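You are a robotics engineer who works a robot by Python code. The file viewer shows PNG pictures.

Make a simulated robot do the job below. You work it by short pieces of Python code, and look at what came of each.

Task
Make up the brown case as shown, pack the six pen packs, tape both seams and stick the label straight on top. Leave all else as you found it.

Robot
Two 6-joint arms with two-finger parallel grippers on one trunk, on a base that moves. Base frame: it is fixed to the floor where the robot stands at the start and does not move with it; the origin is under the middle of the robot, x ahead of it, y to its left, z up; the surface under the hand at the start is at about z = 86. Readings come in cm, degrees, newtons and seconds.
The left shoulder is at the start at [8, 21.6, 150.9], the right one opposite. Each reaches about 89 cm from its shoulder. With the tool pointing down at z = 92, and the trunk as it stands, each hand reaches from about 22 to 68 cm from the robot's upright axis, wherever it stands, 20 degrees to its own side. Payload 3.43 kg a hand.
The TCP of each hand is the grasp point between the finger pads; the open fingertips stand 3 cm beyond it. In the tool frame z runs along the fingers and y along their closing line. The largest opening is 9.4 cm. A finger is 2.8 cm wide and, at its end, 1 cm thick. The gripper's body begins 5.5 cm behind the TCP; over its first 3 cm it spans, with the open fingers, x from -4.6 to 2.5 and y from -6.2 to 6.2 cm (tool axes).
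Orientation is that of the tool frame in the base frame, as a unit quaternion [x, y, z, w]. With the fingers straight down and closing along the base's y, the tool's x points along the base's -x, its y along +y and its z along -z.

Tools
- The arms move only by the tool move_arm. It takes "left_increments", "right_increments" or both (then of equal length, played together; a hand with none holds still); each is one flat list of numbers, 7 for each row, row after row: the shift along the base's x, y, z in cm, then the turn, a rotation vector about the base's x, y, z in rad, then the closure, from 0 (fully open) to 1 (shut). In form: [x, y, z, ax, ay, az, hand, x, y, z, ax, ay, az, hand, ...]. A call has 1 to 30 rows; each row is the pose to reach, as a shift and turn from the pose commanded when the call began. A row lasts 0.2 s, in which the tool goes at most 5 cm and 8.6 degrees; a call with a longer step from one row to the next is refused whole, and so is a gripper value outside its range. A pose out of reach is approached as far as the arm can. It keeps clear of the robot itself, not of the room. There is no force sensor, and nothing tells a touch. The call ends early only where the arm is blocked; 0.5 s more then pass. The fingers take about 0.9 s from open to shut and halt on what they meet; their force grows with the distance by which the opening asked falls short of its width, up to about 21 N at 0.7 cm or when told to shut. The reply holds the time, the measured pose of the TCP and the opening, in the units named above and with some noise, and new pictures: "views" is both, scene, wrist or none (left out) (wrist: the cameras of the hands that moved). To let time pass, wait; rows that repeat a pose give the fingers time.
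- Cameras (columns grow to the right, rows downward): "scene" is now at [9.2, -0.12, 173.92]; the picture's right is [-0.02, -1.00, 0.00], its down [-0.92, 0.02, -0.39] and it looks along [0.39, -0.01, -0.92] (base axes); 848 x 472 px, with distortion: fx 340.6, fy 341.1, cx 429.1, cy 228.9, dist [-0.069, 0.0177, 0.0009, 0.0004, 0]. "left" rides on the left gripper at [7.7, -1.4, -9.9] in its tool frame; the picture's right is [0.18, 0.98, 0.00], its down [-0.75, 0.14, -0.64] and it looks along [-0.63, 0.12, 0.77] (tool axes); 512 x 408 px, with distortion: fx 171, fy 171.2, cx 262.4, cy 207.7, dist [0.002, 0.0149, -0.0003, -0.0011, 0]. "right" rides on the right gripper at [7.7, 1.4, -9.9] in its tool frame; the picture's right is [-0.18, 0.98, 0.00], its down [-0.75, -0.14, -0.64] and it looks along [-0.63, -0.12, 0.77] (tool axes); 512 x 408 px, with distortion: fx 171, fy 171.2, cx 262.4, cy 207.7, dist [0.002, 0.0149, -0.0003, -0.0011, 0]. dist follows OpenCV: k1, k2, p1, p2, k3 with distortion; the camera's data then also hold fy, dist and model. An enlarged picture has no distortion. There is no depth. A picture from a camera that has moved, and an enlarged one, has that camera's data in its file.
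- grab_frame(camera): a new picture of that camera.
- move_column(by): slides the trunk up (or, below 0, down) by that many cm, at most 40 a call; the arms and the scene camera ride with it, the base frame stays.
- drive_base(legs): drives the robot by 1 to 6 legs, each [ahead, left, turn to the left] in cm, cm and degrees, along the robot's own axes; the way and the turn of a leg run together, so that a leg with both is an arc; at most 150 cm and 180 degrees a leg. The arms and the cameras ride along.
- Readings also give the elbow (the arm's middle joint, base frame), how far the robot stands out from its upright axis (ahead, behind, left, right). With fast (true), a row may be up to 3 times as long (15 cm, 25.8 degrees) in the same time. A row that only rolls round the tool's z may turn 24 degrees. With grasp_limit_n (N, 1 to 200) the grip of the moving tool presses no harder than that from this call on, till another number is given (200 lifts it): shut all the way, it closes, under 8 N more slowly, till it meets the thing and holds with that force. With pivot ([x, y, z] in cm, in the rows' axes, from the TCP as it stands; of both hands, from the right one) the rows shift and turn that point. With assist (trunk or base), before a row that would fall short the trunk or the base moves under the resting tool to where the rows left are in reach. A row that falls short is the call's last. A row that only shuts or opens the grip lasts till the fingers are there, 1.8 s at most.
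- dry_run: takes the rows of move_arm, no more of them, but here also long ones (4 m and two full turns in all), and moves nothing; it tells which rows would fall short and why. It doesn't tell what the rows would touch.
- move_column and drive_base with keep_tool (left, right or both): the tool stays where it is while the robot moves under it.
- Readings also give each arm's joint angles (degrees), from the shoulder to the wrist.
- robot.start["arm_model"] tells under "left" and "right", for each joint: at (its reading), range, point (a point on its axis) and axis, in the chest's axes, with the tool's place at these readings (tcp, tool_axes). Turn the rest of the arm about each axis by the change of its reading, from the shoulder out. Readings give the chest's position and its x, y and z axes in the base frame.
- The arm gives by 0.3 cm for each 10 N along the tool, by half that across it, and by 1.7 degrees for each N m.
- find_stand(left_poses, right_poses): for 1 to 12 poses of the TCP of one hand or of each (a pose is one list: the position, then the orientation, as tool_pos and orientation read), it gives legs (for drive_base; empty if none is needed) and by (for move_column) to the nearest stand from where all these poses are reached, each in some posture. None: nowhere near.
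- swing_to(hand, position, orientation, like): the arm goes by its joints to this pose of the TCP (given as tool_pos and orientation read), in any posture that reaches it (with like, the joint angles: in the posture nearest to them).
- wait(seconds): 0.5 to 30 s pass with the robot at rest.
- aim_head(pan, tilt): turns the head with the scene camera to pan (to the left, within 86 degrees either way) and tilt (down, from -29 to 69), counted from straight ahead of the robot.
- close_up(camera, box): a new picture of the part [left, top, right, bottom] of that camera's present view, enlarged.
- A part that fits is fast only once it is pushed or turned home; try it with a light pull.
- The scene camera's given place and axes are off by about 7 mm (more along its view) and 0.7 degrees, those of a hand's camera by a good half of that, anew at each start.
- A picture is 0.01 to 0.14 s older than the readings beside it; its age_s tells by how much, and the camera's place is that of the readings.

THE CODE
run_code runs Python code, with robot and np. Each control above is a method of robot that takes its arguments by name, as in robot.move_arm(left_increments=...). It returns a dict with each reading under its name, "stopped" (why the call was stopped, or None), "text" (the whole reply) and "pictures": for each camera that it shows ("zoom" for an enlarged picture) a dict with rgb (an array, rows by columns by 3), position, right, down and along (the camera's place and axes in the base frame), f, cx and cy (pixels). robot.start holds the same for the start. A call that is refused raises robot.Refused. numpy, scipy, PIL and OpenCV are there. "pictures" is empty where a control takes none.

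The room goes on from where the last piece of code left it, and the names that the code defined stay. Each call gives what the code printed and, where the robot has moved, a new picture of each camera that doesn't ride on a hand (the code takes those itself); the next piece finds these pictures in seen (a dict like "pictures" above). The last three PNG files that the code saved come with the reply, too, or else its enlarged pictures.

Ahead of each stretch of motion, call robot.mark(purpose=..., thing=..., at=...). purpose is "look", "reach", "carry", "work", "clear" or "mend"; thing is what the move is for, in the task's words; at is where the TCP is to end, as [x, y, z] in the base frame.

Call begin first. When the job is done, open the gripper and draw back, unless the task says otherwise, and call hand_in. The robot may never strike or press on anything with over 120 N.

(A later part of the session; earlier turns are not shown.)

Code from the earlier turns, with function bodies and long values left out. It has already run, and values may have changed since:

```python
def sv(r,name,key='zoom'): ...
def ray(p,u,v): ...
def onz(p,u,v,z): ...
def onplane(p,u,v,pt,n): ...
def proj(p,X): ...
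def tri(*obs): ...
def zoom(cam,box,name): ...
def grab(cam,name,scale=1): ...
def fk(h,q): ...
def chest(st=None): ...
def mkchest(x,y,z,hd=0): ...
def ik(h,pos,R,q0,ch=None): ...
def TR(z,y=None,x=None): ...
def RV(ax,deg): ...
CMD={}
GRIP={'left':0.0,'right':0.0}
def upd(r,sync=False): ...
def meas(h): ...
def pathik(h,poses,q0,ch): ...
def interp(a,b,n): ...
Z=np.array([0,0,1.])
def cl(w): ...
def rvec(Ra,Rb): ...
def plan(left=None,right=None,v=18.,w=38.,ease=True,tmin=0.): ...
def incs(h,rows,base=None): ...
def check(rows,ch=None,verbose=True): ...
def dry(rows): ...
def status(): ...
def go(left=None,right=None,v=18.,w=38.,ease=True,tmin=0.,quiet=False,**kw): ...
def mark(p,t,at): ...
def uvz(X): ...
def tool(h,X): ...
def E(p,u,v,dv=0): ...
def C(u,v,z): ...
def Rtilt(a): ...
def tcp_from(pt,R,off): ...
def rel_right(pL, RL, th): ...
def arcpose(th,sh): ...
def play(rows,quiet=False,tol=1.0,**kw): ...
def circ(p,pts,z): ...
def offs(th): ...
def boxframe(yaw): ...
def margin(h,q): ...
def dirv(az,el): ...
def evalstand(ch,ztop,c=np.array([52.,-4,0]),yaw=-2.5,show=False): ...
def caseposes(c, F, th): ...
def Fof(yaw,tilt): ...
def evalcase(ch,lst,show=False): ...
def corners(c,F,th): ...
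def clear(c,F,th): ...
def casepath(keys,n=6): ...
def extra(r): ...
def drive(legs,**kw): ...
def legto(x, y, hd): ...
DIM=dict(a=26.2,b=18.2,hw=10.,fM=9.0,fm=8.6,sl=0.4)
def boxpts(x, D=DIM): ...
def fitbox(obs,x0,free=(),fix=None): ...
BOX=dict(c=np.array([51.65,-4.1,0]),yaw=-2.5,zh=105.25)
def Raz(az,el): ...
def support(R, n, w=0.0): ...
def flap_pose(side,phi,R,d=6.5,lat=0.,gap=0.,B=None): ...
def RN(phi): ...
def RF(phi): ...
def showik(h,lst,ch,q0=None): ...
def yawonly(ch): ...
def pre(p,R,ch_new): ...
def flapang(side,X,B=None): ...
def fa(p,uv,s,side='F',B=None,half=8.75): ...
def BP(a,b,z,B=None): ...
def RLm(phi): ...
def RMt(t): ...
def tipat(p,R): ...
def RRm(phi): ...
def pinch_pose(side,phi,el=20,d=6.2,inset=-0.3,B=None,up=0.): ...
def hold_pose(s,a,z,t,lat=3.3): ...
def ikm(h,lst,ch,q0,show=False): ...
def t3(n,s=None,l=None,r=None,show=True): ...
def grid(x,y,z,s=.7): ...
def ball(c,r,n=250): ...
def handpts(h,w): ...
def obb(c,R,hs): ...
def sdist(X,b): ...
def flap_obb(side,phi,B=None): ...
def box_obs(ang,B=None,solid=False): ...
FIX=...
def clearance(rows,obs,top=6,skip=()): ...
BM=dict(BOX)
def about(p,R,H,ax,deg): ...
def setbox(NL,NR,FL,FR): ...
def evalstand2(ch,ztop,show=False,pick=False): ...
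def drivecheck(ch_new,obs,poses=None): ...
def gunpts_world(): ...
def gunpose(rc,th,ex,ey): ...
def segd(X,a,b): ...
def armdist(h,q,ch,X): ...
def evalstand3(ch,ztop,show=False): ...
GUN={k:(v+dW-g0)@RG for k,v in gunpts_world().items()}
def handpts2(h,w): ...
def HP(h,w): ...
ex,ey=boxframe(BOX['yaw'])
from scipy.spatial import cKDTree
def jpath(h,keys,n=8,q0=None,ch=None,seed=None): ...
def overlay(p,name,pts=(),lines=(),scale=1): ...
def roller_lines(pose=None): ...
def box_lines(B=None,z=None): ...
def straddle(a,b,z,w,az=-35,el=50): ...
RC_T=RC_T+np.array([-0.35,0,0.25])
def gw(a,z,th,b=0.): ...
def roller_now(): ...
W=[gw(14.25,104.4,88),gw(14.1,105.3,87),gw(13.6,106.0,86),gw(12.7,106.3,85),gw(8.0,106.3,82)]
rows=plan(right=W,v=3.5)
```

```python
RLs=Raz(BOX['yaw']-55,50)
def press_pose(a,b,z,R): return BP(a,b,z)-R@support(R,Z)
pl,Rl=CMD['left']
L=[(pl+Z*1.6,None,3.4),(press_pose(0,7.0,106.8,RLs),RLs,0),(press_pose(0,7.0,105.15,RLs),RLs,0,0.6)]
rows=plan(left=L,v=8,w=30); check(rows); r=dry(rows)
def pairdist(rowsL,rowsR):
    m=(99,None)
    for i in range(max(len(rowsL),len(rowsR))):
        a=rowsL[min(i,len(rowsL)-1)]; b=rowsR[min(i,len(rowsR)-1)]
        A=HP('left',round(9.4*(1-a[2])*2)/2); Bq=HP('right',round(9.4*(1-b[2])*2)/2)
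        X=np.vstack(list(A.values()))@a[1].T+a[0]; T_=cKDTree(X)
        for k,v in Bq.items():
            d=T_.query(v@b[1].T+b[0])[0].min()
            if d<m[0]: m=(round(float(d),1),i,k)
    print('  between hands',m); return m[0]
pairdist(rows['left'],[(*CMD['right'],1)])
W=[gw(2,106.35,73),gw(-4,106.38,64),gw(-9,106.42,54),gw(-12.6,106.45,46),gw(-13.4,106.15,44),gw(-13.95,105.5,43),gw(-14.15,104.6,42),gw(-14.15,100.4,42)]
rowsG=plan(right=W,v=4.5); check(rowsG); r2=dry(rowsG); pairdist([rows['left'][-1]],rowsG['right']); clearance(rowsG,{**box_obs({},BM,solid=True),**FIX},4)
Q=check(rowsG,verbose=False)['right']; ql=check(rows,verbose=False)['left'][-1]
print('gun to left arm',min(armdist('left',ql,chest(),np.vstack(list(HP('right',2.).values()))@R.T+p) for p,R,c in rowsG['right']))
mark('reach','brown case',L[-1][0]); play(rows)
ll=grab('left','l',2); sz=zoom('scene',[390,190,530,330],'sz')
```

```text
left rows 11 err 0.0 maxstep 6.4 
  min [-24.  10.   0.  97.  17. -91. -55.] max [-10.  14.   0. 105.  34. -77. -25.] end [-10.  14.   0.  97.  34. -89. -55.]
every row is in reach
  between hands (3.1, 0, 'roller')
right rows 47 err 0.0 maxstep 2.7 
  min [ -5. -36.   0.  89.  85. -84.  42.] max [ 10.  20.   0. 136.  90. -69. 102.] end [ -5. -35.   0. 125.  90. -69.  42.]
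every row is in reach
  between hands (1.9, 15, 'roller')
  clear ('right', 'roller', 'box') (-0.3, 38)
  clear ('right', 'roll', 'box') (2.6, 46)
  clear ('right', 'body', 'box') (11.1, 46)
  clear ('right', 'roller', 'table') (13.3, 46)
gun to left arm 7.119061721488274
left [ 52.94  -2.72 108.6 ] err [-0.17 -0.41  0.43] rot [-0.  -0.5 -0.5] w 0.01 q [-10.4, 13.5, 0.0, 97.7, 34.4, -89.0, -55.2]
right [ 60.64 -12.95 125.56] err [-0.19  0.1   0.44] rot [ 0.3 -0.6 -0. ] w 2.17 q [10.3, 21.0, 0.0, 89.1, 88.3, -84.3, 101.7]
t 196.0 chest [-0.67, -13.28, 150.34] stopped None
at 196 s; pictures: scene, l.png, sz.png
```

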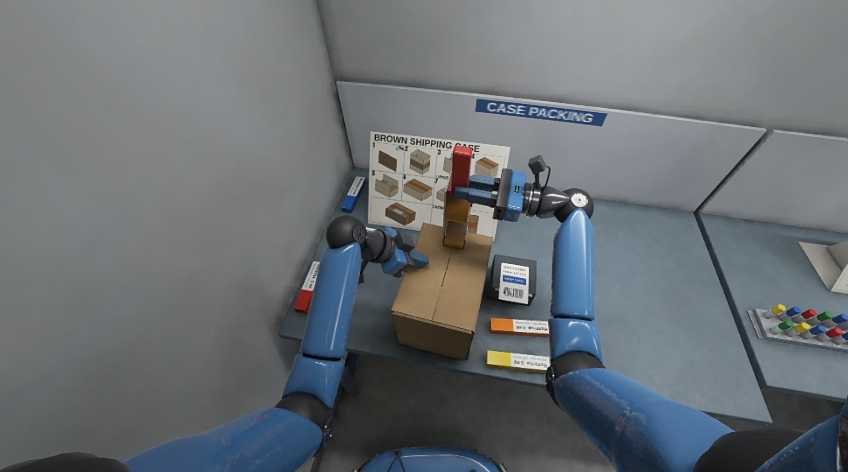

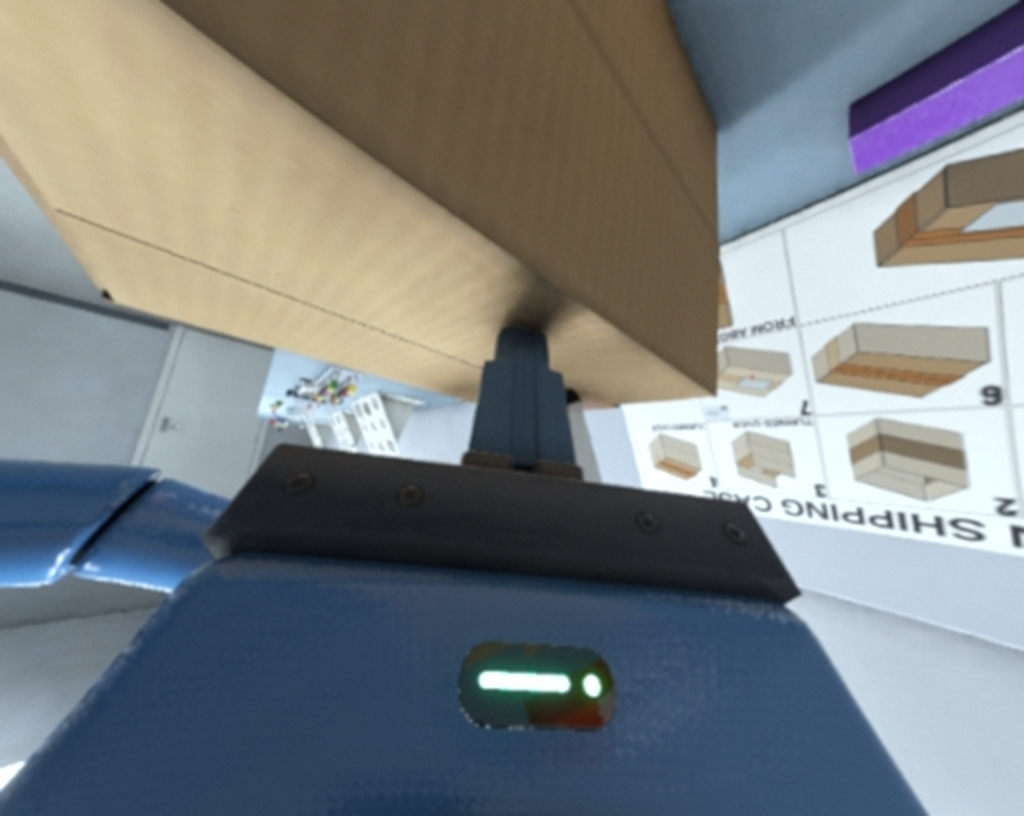

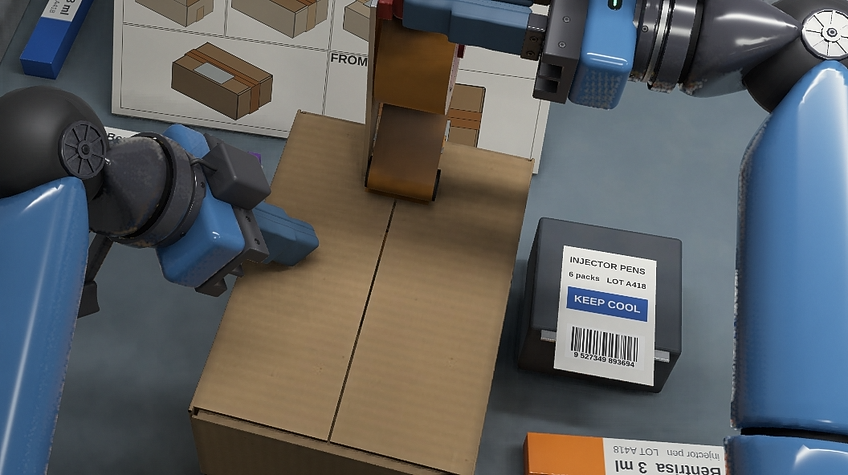

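```python
def ab(X): d=X-BOX['c']; return np.array([d@ex,d@ey,X[2]]).round(2)
print('seam',ab(onz(sz,394,203,105.2)),ab(onz(sz,330,441,105.2)),'near edge',ab(onz(sz,196,413,104.9)),ab(onz(sz,400,466,104.9)),'tape',ab(onz(sz,370,185,105.7)),ab(onz(sz,433,198,105.7)))
rows=plan(right=W[:4],v=4.5)
mark('work','tape the bottom seam',W[3][0]); play(rows); print(roller_now())
rr=grab('right','r',1); ll=grab('left','l',2); sz=zoom('scene',[380,200,540,380],'sz')
```

```text
seam [  6.27   0.14 105.2 ] [-12.9    0.26 105.2 ] near edge [-13.08   9.26 104.9 ] [-13.29  -4.43 104.9 ] tape [  7.08   2.16 105.7 ] [  7.08  -2.61 105.7 ]
left [ 52.95  -2.72 108.59] err [-0.16 -0.41  0.42] rot [-0.1 -0.5 -0.4] w 0.01 q [-10.4, 13.5, 0.0, 97.7, 34.5, -89.1, -55.2]
right [ 29.18  -9.45 121.93] err [-0.12 -0.    0.02] rot [-0.1 -1.3 -0.2] w 2.17 q [-1.9, -31.0, 0.0, 135.7, 85.1, -72.1, 60.4]
t 204.6 chest [-0.62, -13.29, 150.33] stopped None
[-12.36  -0.06 106.72]
at 205 s; pictures: scene, r.png, l.png, sz.png
```

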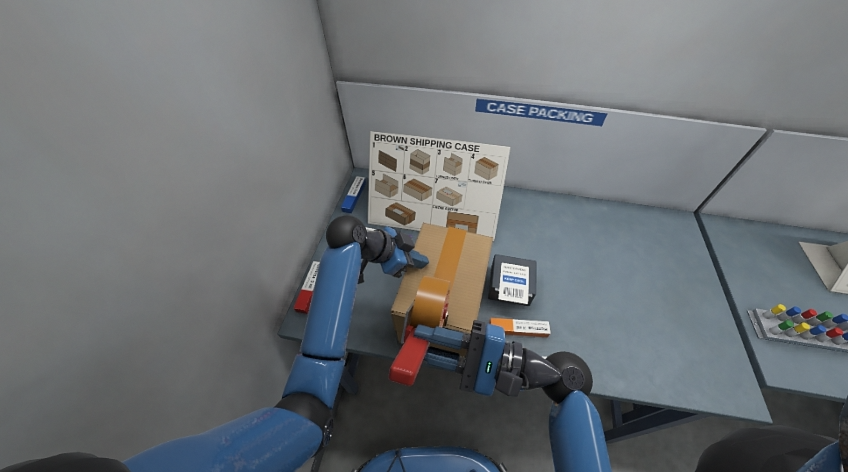

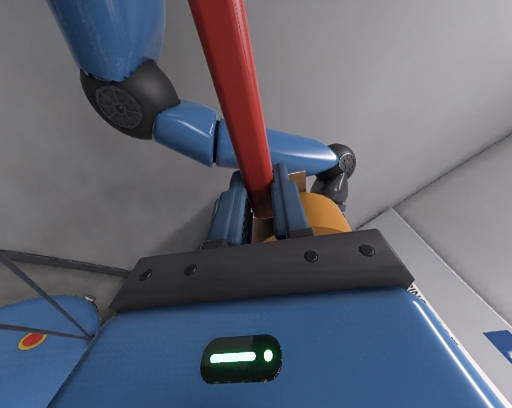

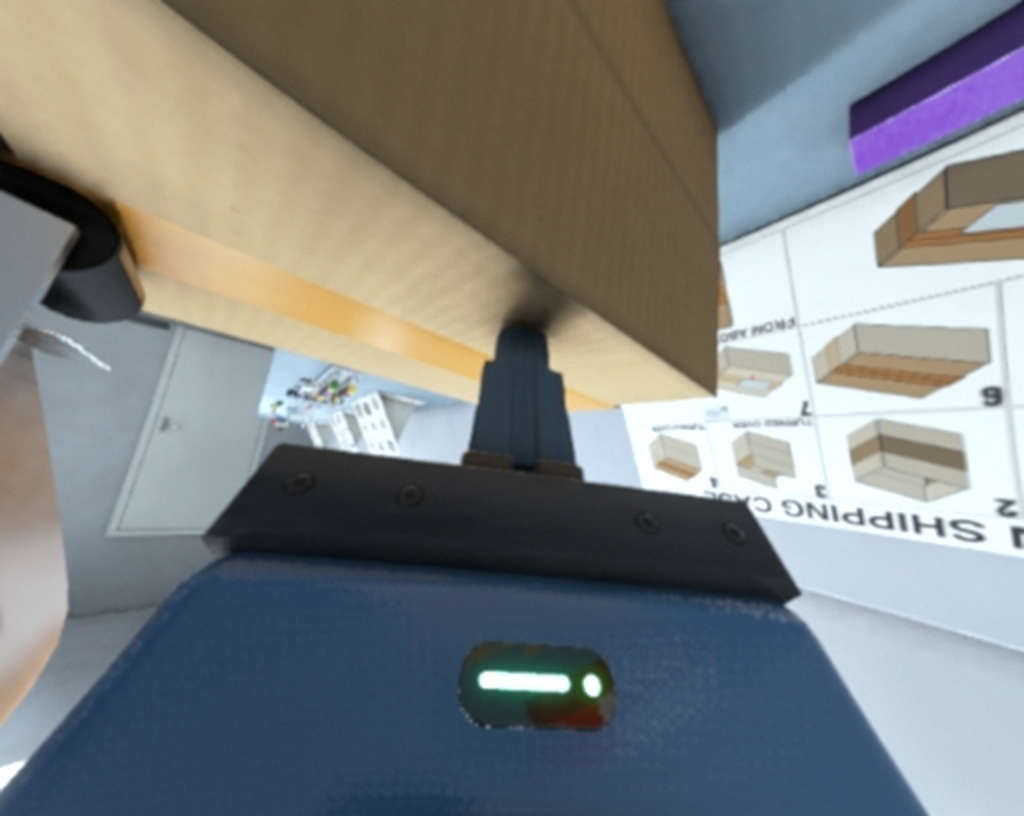

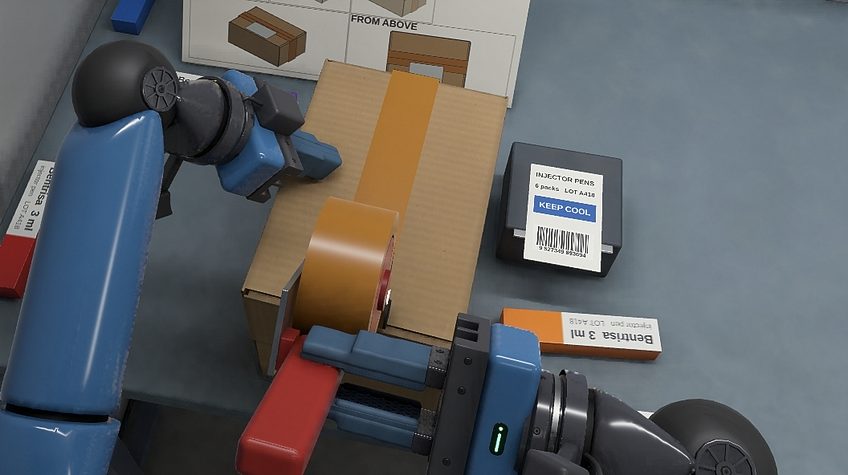

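```python
W2=[gw(-13.3,106.2,44),gw(-13.85,105.55,43),gw(-14.08,104.6,42),gw(-14.08,100.4,42)]
mark('work','tape the bottom seam',W2[-1][0]); go(right=W2,v=3); print(roller_now())
rr=grab('right','r',1); ll=grab('left','l',2); sz=zoom('scene',[380,240,540,400],'sz')
```

```text
left [ 53.03  -2.56 108.56] err [-0.08 -0.25  0.39] rot [-0.  -0.7 -0.4] w 0.01 q [-10.4, 13.6, 0.0, 97.7, 34.5, -89.0, -55.2]
right [ 26.65  -9.16 115.05] err [-0.13 -0.   -0.02] rot [ 0.3 -0.  -0.4] w 2.17 q [-5.6, -35.4, 0.0, 125.2, 90.2, -67.9, 41.7]
t 208.3 chest [-0.61, -13.26, 150.44] stopped None
[-14.2   -0.01 100.38]
at 208 s; pictures: scene, r.png, l.png, sz.png
```

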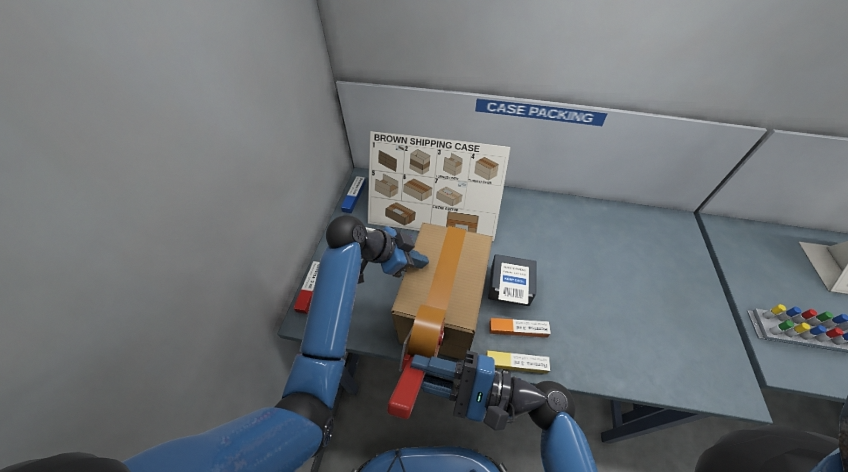

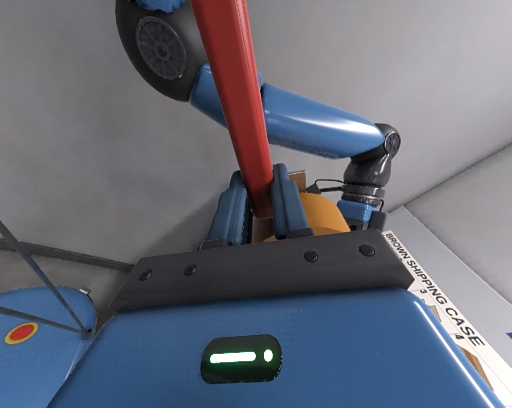

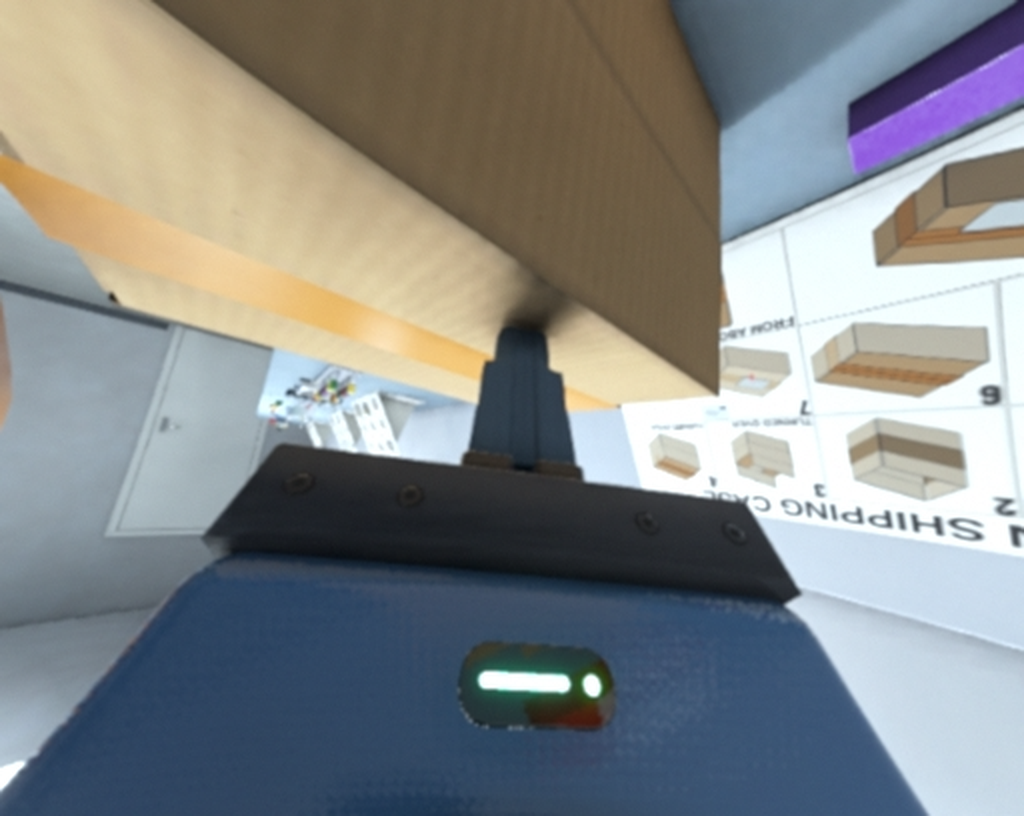

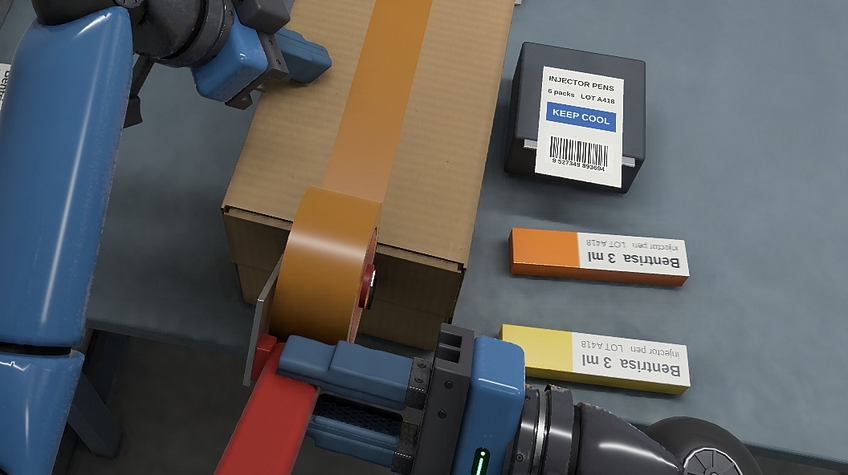

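```python
W3=[gw(-14.25,100.2,52),gw(-14.62,99.4,62),gw(-14.9,98.0,68)]
rows=plan(right=W3,v=6,w=20); r=dry(rows); clearance(rows,{**box_obs({},BM,solid=True),**FIX},3)
mark('work','cut the tape',W3[-1][0]); play(rows); print(roller_now())
rr=grab('right','r',1); sy=zoom('scene',[380,240,540,400],'sy')
W4=[gw(-18.0,97.5,68)]
rows=plan(right=W4,v=4); r=dry(rows); play(rows); print(roller_now())
sz=zoom('scene',[380,240,540,400],'sz'); ll=grab('left','l',2)
```

```text
every row is in reach
  clear ('right', 'roll', 'box') (-0.7, 8)
  clear ('right', 'roller', 'box') (-0.2, 0)
  clear ('right', 'body', 'box') (7.5, 8)
left [ 52.94  -2.68 108.59] err [-0.17 -0.37  0.42] rot [-0.1 -1.  -0.3] w 0.01 q [-10.3, 13.5, 0.0, 97.6, 34.3, -88.6, -55.5]
right [ 32.96  -9.9  117.15] err [-0.58  0.03  0.79] rot [ 1.1 -0.9  0.6] w 2.17 q [1.9, -24.7, 0.0, 122.4, 89.3, -76.1, 75.0]
t 210.3 chest [-0.69, -13.22, 150.42] stopped None
[-15.25   0.39  98.9 ]
every row is in reach
left [ 52.92  -2.69 108.57] err [-0.19 -0.38  0.4 ] rot [-0.2 -0.6 -0.5] w 0.01 q [-10.3, 13.5, 0.0, 97.8, 34.5, -89.2, -55.2]
right [ 30.55  -9.55 115.77] err [ 0.09  0.03 -0.09] rot [-0.2 -0.4 -0.3] w 2.17 q [-0.6, -29.4, 0.0, 124.0, 88.4, -72.8, 72.5]
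t 212.6 chest [-0.47, -13.25, 150.46] stopped None
[-17.77  -0.04  97.44]
at 213 s; pictures: scene, sy.png, sz.png, l.png
```

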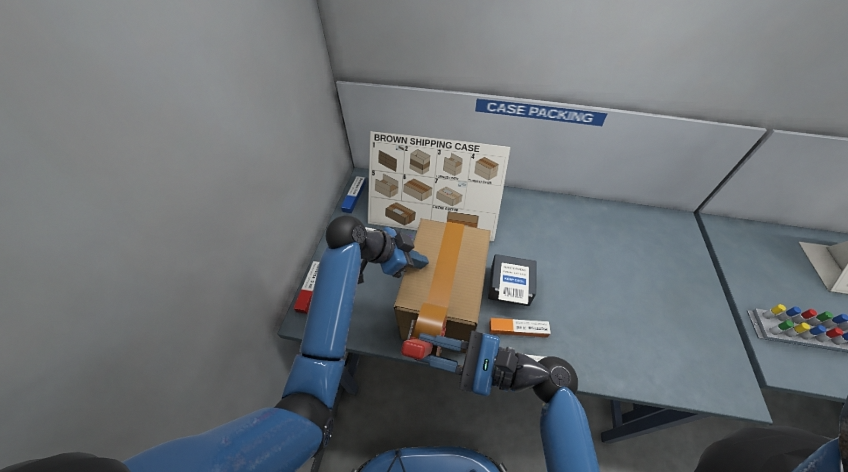

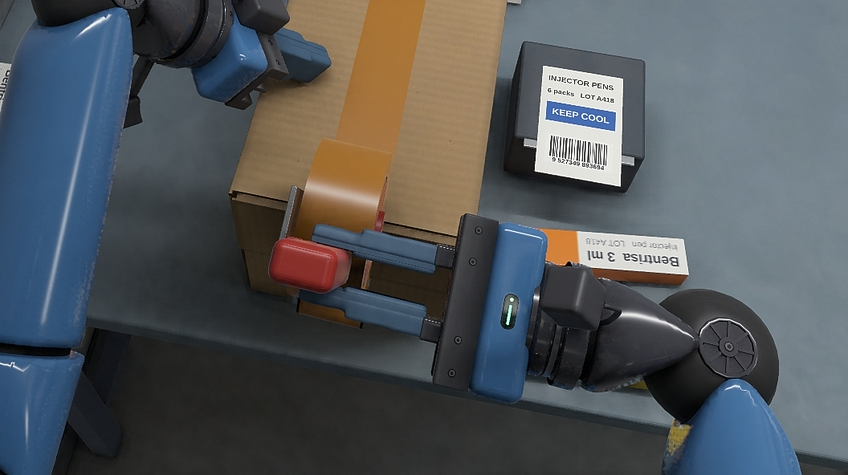

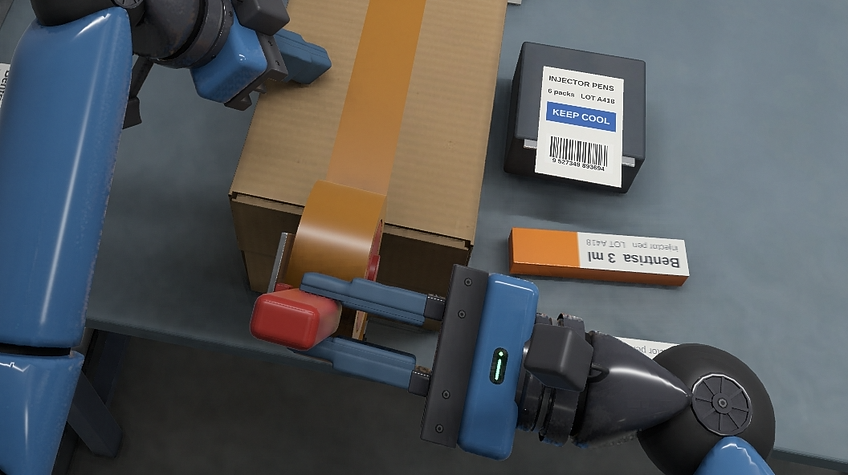

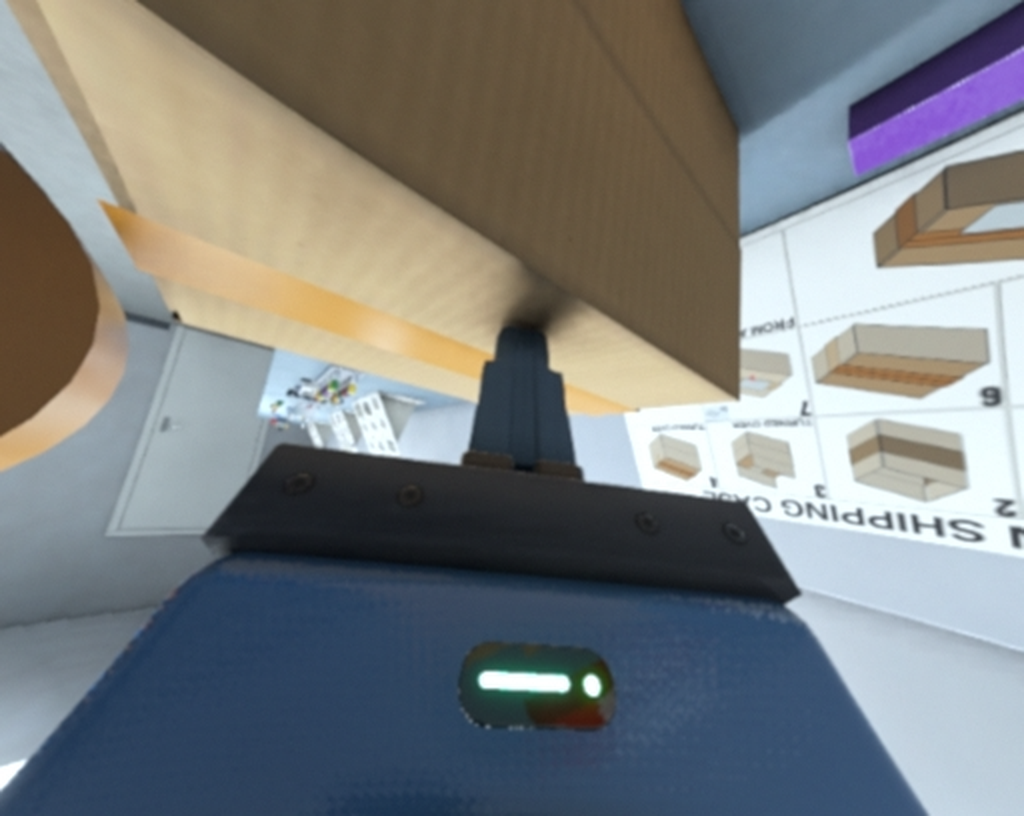

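```python
status()
sa=grab('scene','s_now',2)
rr=grab('right','r_now',2)
ll=grab('left','l_now',2)
print(roller_now())
import inspect
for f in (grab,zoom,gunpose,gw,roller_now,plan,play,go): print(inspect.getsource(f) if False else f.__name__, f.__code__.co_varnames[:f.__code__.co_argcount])
```

```text
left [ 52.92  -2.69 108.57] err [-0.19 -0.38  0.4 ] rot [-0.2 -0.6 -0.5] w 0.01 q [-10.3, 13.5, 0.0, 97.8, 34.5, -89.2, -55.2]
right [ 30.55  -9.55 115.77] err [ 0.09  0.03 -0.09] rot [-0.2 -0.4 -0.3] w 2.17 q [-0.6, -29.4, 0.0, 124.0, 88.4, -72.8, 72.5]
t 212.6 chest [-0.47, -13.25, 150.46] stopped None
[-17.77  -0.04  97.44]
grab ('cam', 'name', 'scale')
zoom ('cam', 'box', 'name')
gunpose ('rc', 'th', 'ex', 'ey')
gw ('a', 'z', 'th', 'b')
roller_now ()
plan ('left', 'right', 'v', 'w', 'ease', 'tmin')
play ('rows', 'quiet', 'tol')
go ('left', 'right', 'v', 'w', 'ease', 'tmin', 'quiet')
at 213 s; pictures: s_now.png, r_now.png, l_now.png
```

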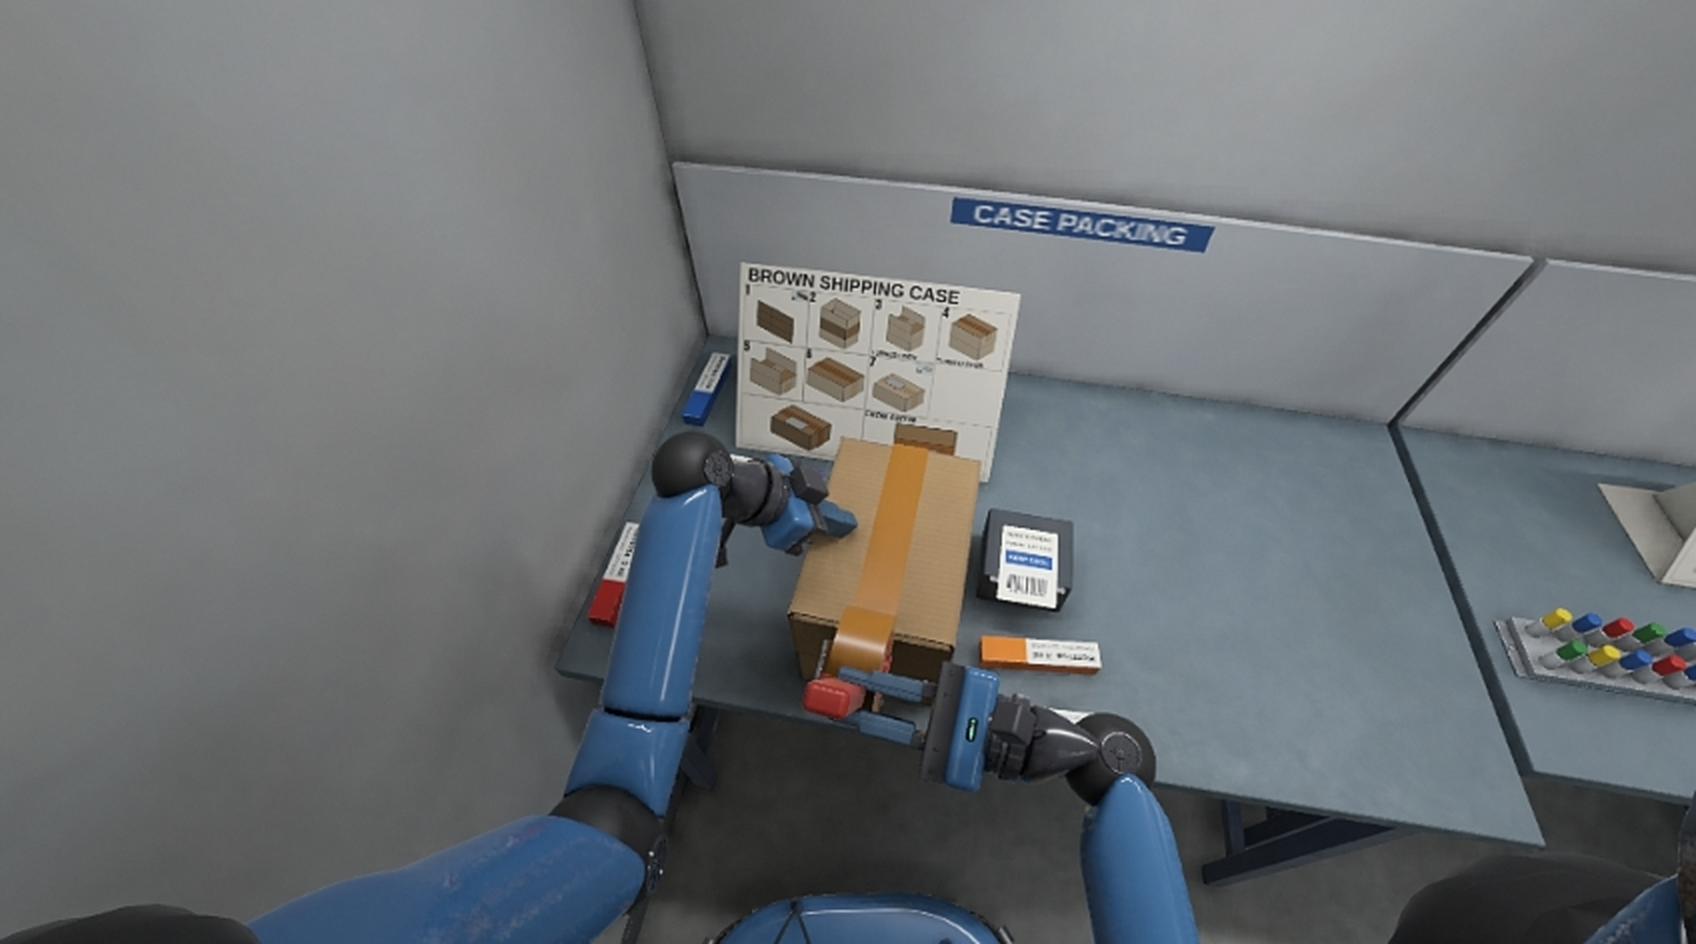

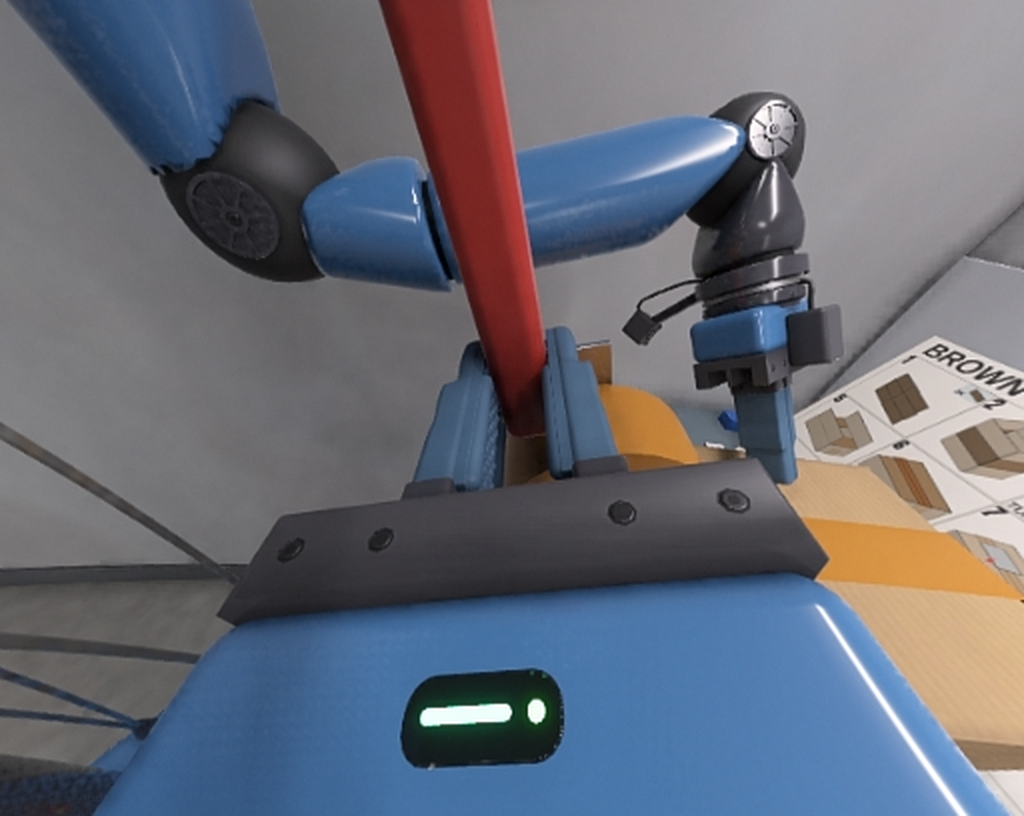

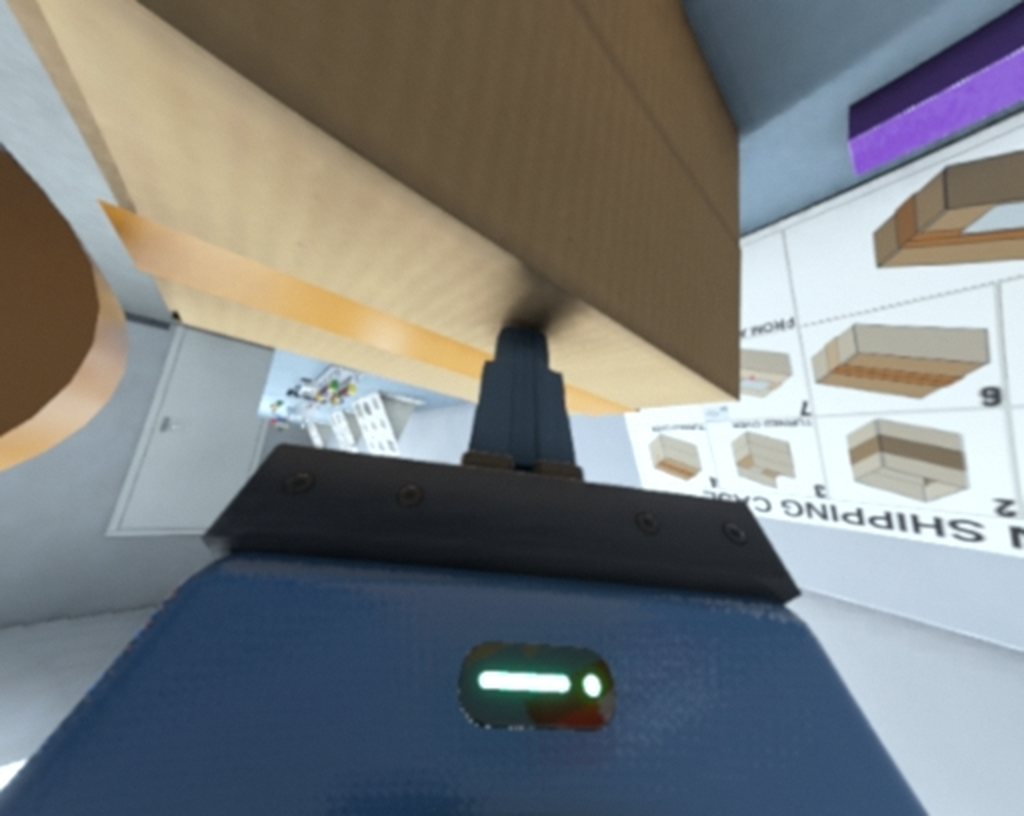

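```python
z1=zoom('scene',[385,285,495,375],'z_cut')
z2=zoom('left',[0,60,140,250],'z_cutl')
z3=zoom('scene',[360,125,520,245],'z_poster')
```

```text
at 213 s; pictures: z_cut.png, z_cutl.png, z_poster.png
```

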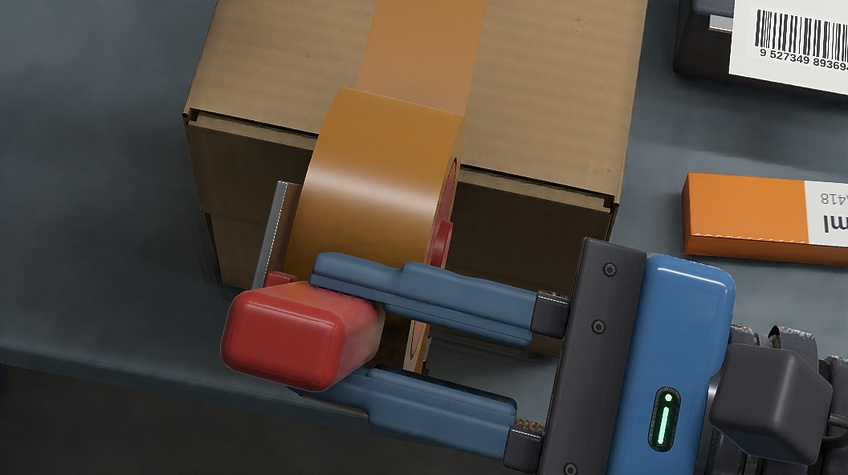

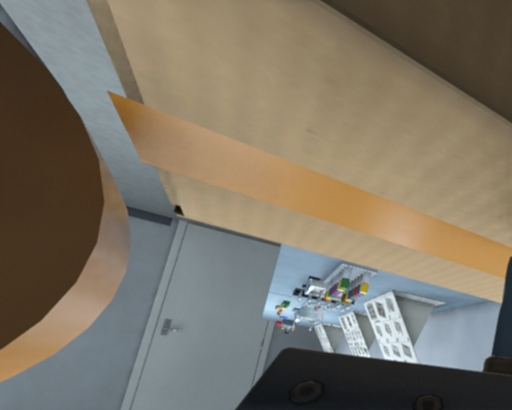

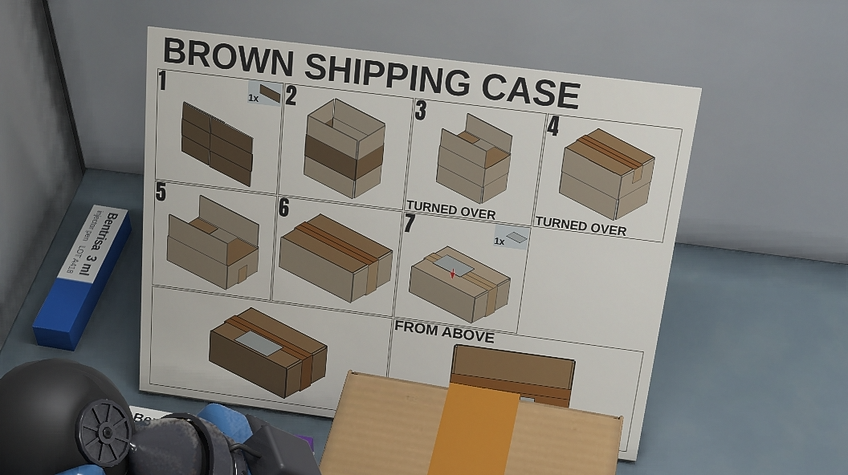

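```python
p,R=CMD['right'][0],CMD['right'][1]
print(p, CMD['right'][1].as_quat() if hasattr(CMD['right'][1],'as_quat') else R)
tgt=np.array(p)+np.array([-3.5,-5.5,1.0])
print(GRIP)
rows=plan(right=[(tgt,R,0)],v=8)
print(check(rows)); print(dry(rows))
```

```text
[ 30.46  -9.58 115.86] [[-0.37  0.92  0.11]
 [ 0.04 -0.11  0.99]
 [ 0.93  0.37  0.  ]]
{'left': np.float64(1.0), 'right': np.float64(1.0)}
right rows 7 err 0.0 maxstep 4.7 
  min [  0. -36.   0. 124.  89. -93.  71.] max [ 20. -30.   0. 129.  90. -74.  73.] end [ 20. -36.   0. 129.  90. -93.  71.]
{'right': array([[  0.01, -29.87,   0.  , 124.13,  88.74, -73.68,  72.5 ],
       [  2.34, -30.89,   0.  , 124.92,  88.99, -76.  ,  72.21],
       [  6.15, -32.34,   0.  , 126.02,  89.33, -79.79,  71.8 ],
       [ 10.45, -33.7 ,   0.  , 127.05,  89.64, -84.08,  71.44],
       [ 15.1 , -34.88,   0.  , 127.97,  89.92, -88.73,  71.15],
       [ 18.44, -35.58,   0.  , 128.52,  90.1 , -92.07,  71.01],
       [ 19.6 , -35.79,   0.  , 128.7 ,  90.15, -93.22,  70.98]])}
right hand would fall short: row 6, 7, 8 (row 6: the arm would meet the robot's body; short by 1.1 cm and 0.0 degrees; the last pose is in reach with the trunk moved by -60.0 cm; with assist the robot looks for a place from which the rows are in reach)
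{'stopped': None, 'text': "right hand would fall short: row 6, 7, 8 (row 6: the arm would meet the robot's body; short by 1.1 cm and 0.0 degrees; the last pose is in reach with the trunk moved by -60.0 cm; with assist the robot looks for a place from which the rows are in reach)", 'right hand would fall short': "row 6, 7, 8 (row 6: the arm would meet the robot's body; short by 1.1 cm and 0.0 degrees; the last pose is in reach with the trunk moved by -60.0 cm; with assist the robot looks for a place from which the rows are in reach)", 'pictures': {}}
at 213 s; pictures: scene
```

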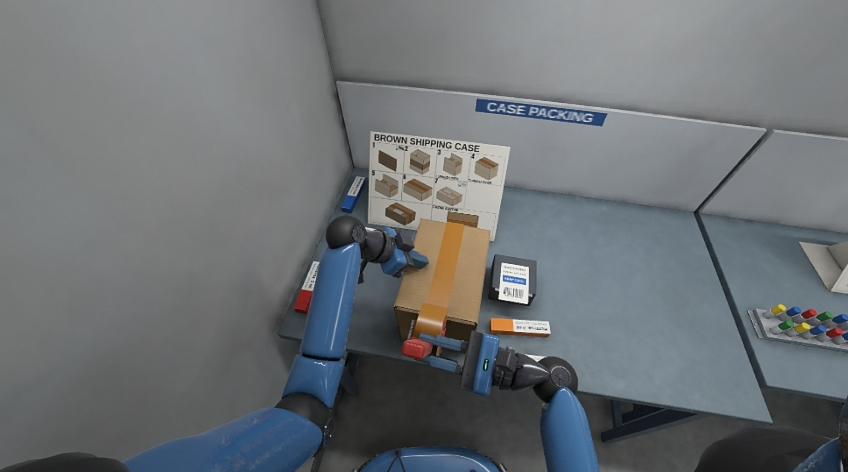

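```python
def tryrows(rows):
    r=robot.dry_run(**rows) if isinstance(rows,dict) and 'right_increments' in rows else None
    return r
for d,yaw in (([-1.5,-6,1.5],0),([-1.5,-6,1.5],10),([-1,-6.5,1],15)):
    tgt=np.array(p)+np.array(d)
    R2=RV([0,0,np.radians(yaw)])@R if callable(RV) else None
    rows=plan(right=[(tgt,R2,0)],v=8)
    check(rows); dry(rows)
print(RV([0,0,0.1]))
```

```text
Traceback (most recent call last):
  File "code108", line 6, in <module>
    R2=RV([0,0,np.radians(yaw)])@R if callable(RV) else None
       ~~^^^^^^^^^^^^^^^^^^^^^^^
TypeError: RV() missing 1 required positional argument: 'deg'
at 213 s; pictures: none, as the robot has not moved
```

```python
import types
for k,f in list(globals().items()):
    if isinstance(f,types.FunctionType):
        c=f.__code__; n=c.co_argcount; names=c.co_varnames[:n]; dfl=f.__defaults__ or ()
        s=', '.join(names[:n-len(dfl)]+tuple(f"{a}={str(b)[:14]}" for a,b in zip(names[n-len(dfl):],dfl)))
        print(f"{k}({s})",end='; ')
print()
for d,yaw in (([-1.5,-6,1.5],0),([-1.5,-6,1.5],10),([-1,-6.5,1],15)):
    tgt=np.array(p)+np.array(d)
    R2=RV(Z,yaw)@R
    rows=plan(right=[(tgt,R2,0)],v=8)
    check(rows); dry(rows)
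print(BOX, DIM, GUN, FIX)
```

```text
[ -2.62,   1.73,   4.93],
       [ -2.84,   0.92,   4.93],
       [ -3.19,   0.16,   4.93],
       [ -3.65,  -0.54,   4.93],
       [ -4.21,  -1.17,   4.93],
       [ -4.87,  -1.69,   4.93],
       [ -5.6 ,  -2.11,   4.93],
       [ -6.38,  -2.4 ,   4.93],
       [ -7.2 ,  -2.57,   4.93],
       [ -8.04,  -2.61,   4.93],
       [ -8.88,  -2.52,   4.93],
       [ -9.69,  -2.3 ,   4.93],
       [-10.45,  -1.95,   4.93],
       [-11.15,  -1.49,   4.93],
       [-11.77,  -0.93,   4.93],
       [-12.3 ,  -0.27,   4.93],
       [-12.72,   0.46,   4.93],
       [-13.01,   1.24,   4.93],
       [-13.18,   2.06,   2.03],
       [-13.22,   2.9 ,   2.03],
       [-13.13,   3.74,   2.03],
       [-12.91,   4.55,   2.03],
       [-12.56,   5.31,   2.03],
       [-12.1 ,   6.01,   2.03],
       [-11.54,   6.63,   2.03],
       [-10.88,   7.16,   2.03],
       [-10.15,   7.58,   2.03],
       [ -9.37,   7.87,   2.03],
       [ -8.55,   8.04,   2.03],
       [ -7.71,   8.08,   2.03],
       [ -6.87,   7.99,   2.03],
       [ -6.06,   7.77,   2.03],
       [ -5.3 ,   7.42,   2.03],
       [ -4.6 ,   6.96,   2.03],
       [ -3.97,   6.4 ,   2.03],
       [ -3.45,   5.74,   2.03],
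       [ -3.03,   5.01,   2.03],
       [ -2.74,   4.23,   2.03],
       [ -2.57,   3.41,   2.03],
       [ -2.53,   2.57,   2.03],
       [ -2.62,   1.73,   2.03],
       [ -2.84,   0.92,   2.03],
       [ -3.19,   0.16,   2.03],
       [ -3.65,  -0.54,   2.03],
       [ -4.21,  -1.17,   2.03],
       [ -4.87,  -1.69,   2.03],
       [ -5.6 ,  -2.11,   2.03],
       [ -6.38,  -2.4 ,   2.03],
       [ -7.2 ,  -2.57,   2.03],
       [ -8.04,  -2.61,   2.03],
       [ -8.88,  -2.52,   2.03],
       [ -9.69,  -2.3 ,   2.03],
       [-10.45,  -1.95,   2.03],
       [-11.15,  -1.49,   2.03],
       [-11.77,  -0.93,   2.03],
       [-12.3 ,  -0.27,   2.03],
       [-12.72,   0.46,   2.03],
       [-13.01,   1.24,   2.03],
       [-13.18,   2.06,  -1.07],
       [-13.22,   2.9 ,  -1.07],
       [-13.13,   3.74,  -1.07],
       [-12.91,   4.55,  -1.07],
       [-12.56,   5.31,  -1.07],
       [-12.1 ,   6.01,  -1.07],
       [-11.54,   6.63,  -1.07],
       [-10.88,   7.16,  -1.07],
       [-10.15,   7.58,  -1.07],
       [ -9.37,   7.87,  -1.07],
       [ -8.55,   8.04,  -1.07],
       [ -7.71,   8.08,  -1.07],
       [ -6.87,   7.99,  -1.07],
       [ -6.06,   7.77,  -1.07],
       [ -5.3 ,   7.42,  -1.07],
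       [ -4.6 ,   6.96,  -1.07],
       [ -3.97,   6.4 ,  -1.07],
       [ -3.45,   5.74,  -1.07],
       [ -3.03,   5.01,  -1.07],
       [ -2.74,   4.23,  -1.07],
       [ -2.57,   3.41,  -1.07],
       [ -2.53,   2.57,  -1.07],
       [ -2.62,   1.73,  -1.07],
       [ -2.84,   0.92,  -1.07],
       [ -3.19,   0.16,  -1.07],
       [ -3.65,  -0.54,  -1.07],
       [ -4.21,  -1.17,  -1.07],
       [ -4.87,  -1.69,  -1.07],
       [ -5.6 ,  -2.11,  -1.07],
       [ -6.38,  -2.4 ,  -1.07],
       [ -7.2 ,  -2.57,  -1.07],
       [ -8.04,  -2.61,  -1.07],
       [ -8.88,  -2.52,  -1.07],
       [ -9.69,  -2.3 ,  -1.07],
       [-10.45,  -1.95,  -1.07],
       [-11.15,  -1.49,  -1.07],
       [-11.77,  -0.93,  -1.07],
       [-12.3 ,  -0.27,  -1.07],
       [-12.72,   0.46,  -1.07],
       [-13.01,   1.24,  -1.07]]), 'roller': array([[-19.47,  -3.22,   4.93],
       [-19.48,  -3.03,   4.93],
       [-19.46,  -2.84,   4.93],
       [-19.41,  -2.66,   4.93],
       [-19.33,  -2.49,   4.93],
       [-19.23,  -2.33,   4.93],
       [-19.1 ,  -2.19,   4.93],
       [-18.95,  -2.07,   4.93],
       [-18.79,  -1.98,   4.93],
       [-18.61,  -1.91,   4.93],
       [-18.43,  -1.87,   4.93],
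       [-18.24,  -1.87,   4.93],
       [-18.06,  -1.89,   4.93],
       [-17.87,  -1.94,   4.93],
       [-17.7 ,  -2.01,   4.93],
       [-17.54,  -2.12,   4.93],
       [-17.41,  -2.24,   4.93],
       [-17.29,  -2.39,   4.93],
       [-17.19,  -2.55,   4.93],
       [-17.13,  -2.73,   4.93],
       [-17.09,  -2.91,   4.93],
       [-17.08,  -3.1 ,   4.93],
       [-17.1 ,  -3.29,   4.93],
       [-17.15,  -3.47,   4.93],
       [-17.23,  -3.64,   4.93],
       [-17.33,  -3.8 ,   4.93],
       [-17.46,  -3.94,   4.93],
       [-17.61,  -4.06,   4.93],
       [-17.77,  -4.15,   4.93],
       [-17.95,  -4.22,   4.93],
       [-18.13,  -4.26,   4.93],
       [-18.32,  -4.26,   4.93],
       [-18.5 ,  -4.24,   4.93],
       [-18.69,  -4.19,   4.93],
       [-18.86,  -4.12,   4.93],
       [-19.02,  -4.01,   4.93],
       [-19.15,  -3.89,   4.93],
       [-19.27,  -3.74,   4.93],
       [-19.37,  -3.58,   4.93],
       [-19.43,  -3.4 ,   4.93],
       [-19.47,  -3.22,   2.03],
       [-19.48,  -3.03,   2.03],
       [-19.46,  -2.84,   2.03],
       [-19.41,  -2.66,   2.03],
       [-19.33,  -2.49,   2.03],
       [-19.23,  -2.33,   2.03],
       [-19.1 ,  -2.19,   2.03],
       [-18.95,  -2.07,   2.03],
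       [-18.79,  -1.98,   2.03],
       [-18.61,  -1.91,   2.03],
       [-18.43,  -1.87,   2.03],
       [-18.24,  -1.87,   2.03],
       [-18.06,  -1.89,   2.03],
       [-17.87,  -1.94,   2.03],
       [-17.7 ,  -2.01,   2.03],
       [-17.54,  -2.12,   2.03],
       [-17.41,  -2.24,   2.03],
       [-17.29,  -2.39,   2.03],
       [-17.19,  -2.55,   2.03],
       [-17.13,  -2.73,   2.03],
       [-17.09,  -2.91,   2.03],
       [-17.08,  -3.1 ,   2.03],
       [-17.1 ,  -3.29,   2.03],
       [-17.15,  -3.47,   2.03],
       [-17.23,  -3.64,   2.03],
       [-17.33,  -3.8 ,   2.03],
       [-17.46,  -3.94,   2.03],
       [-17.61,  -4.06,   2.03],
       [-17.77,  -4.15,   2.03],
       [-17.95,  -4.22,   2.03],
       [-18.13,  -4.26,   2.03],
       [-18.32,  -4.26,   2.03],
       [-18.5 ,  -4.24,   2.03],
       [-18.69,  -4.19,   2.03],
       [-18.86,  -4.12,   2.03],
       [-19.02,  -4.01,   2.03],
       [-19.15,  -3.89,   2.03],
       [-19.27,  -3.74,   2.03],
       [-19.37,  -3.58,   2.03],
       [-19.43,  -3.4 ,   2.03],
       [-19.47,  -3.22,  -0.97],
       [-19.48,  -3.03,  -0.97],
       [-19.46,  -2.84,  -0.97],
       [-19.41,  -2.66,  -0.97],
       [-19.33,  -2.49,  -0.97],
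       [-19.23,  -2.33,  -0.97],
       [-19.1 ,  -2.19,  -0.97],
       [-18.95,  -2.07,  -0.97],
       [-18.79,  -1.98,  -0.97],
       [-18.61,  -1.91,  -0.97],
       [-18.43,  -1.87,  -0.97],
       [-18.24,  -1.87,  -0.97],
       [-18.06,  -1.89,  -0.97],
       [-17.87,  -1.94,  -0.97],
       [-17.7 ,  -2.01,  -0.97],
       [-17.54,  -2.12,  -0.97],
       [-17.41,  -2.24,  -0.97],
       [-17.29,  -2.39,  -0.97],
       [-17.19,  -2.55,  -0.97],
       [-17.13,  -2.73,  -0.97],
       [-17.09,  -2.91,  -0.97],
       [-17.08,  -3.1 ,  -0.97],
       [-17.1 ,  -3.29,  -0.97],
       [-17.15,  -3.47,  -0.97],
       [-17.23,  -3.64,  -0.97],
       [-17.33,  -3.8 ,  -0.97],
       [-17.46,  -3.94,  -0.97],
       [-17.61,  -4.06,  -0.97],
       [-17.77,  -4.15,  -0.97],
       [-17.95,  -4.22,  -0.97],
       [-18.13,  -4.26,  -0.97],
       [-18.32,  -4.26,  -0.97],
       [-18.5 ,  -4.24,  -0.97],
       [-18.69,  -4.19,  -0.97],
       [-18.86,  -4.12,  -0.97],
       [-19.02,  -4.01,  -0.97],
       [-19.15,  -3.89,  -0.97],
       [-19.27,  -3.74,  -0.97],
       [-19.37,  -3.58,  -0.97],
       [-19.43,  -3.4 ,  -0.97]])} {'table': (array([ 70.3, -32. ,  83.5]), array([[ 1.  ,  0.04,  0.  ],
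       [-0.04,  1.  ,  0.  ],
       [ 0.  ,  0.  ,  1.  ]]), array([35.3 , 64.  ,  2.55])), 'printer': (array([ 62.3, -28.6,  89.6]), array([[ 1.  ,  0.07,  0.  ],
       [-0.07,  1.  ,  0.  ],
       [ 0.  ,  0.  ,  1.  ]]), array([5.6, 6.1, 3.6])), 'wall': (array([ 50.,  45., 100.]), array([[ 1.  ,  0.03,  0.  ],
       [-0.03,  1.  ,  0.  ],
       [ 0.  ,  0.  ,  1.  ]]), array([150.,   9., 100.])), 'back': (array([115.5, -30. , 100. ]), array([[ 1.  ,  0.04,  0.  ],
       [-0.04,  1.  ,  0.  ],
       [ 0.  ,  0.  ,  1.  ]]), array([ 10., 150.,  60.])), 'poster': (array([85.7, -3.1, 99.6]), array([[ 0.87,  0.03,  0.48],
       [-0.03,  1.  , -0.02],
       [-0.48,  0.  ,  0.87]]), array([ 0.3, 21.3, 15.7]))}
at 213 s; pictures: scene
```

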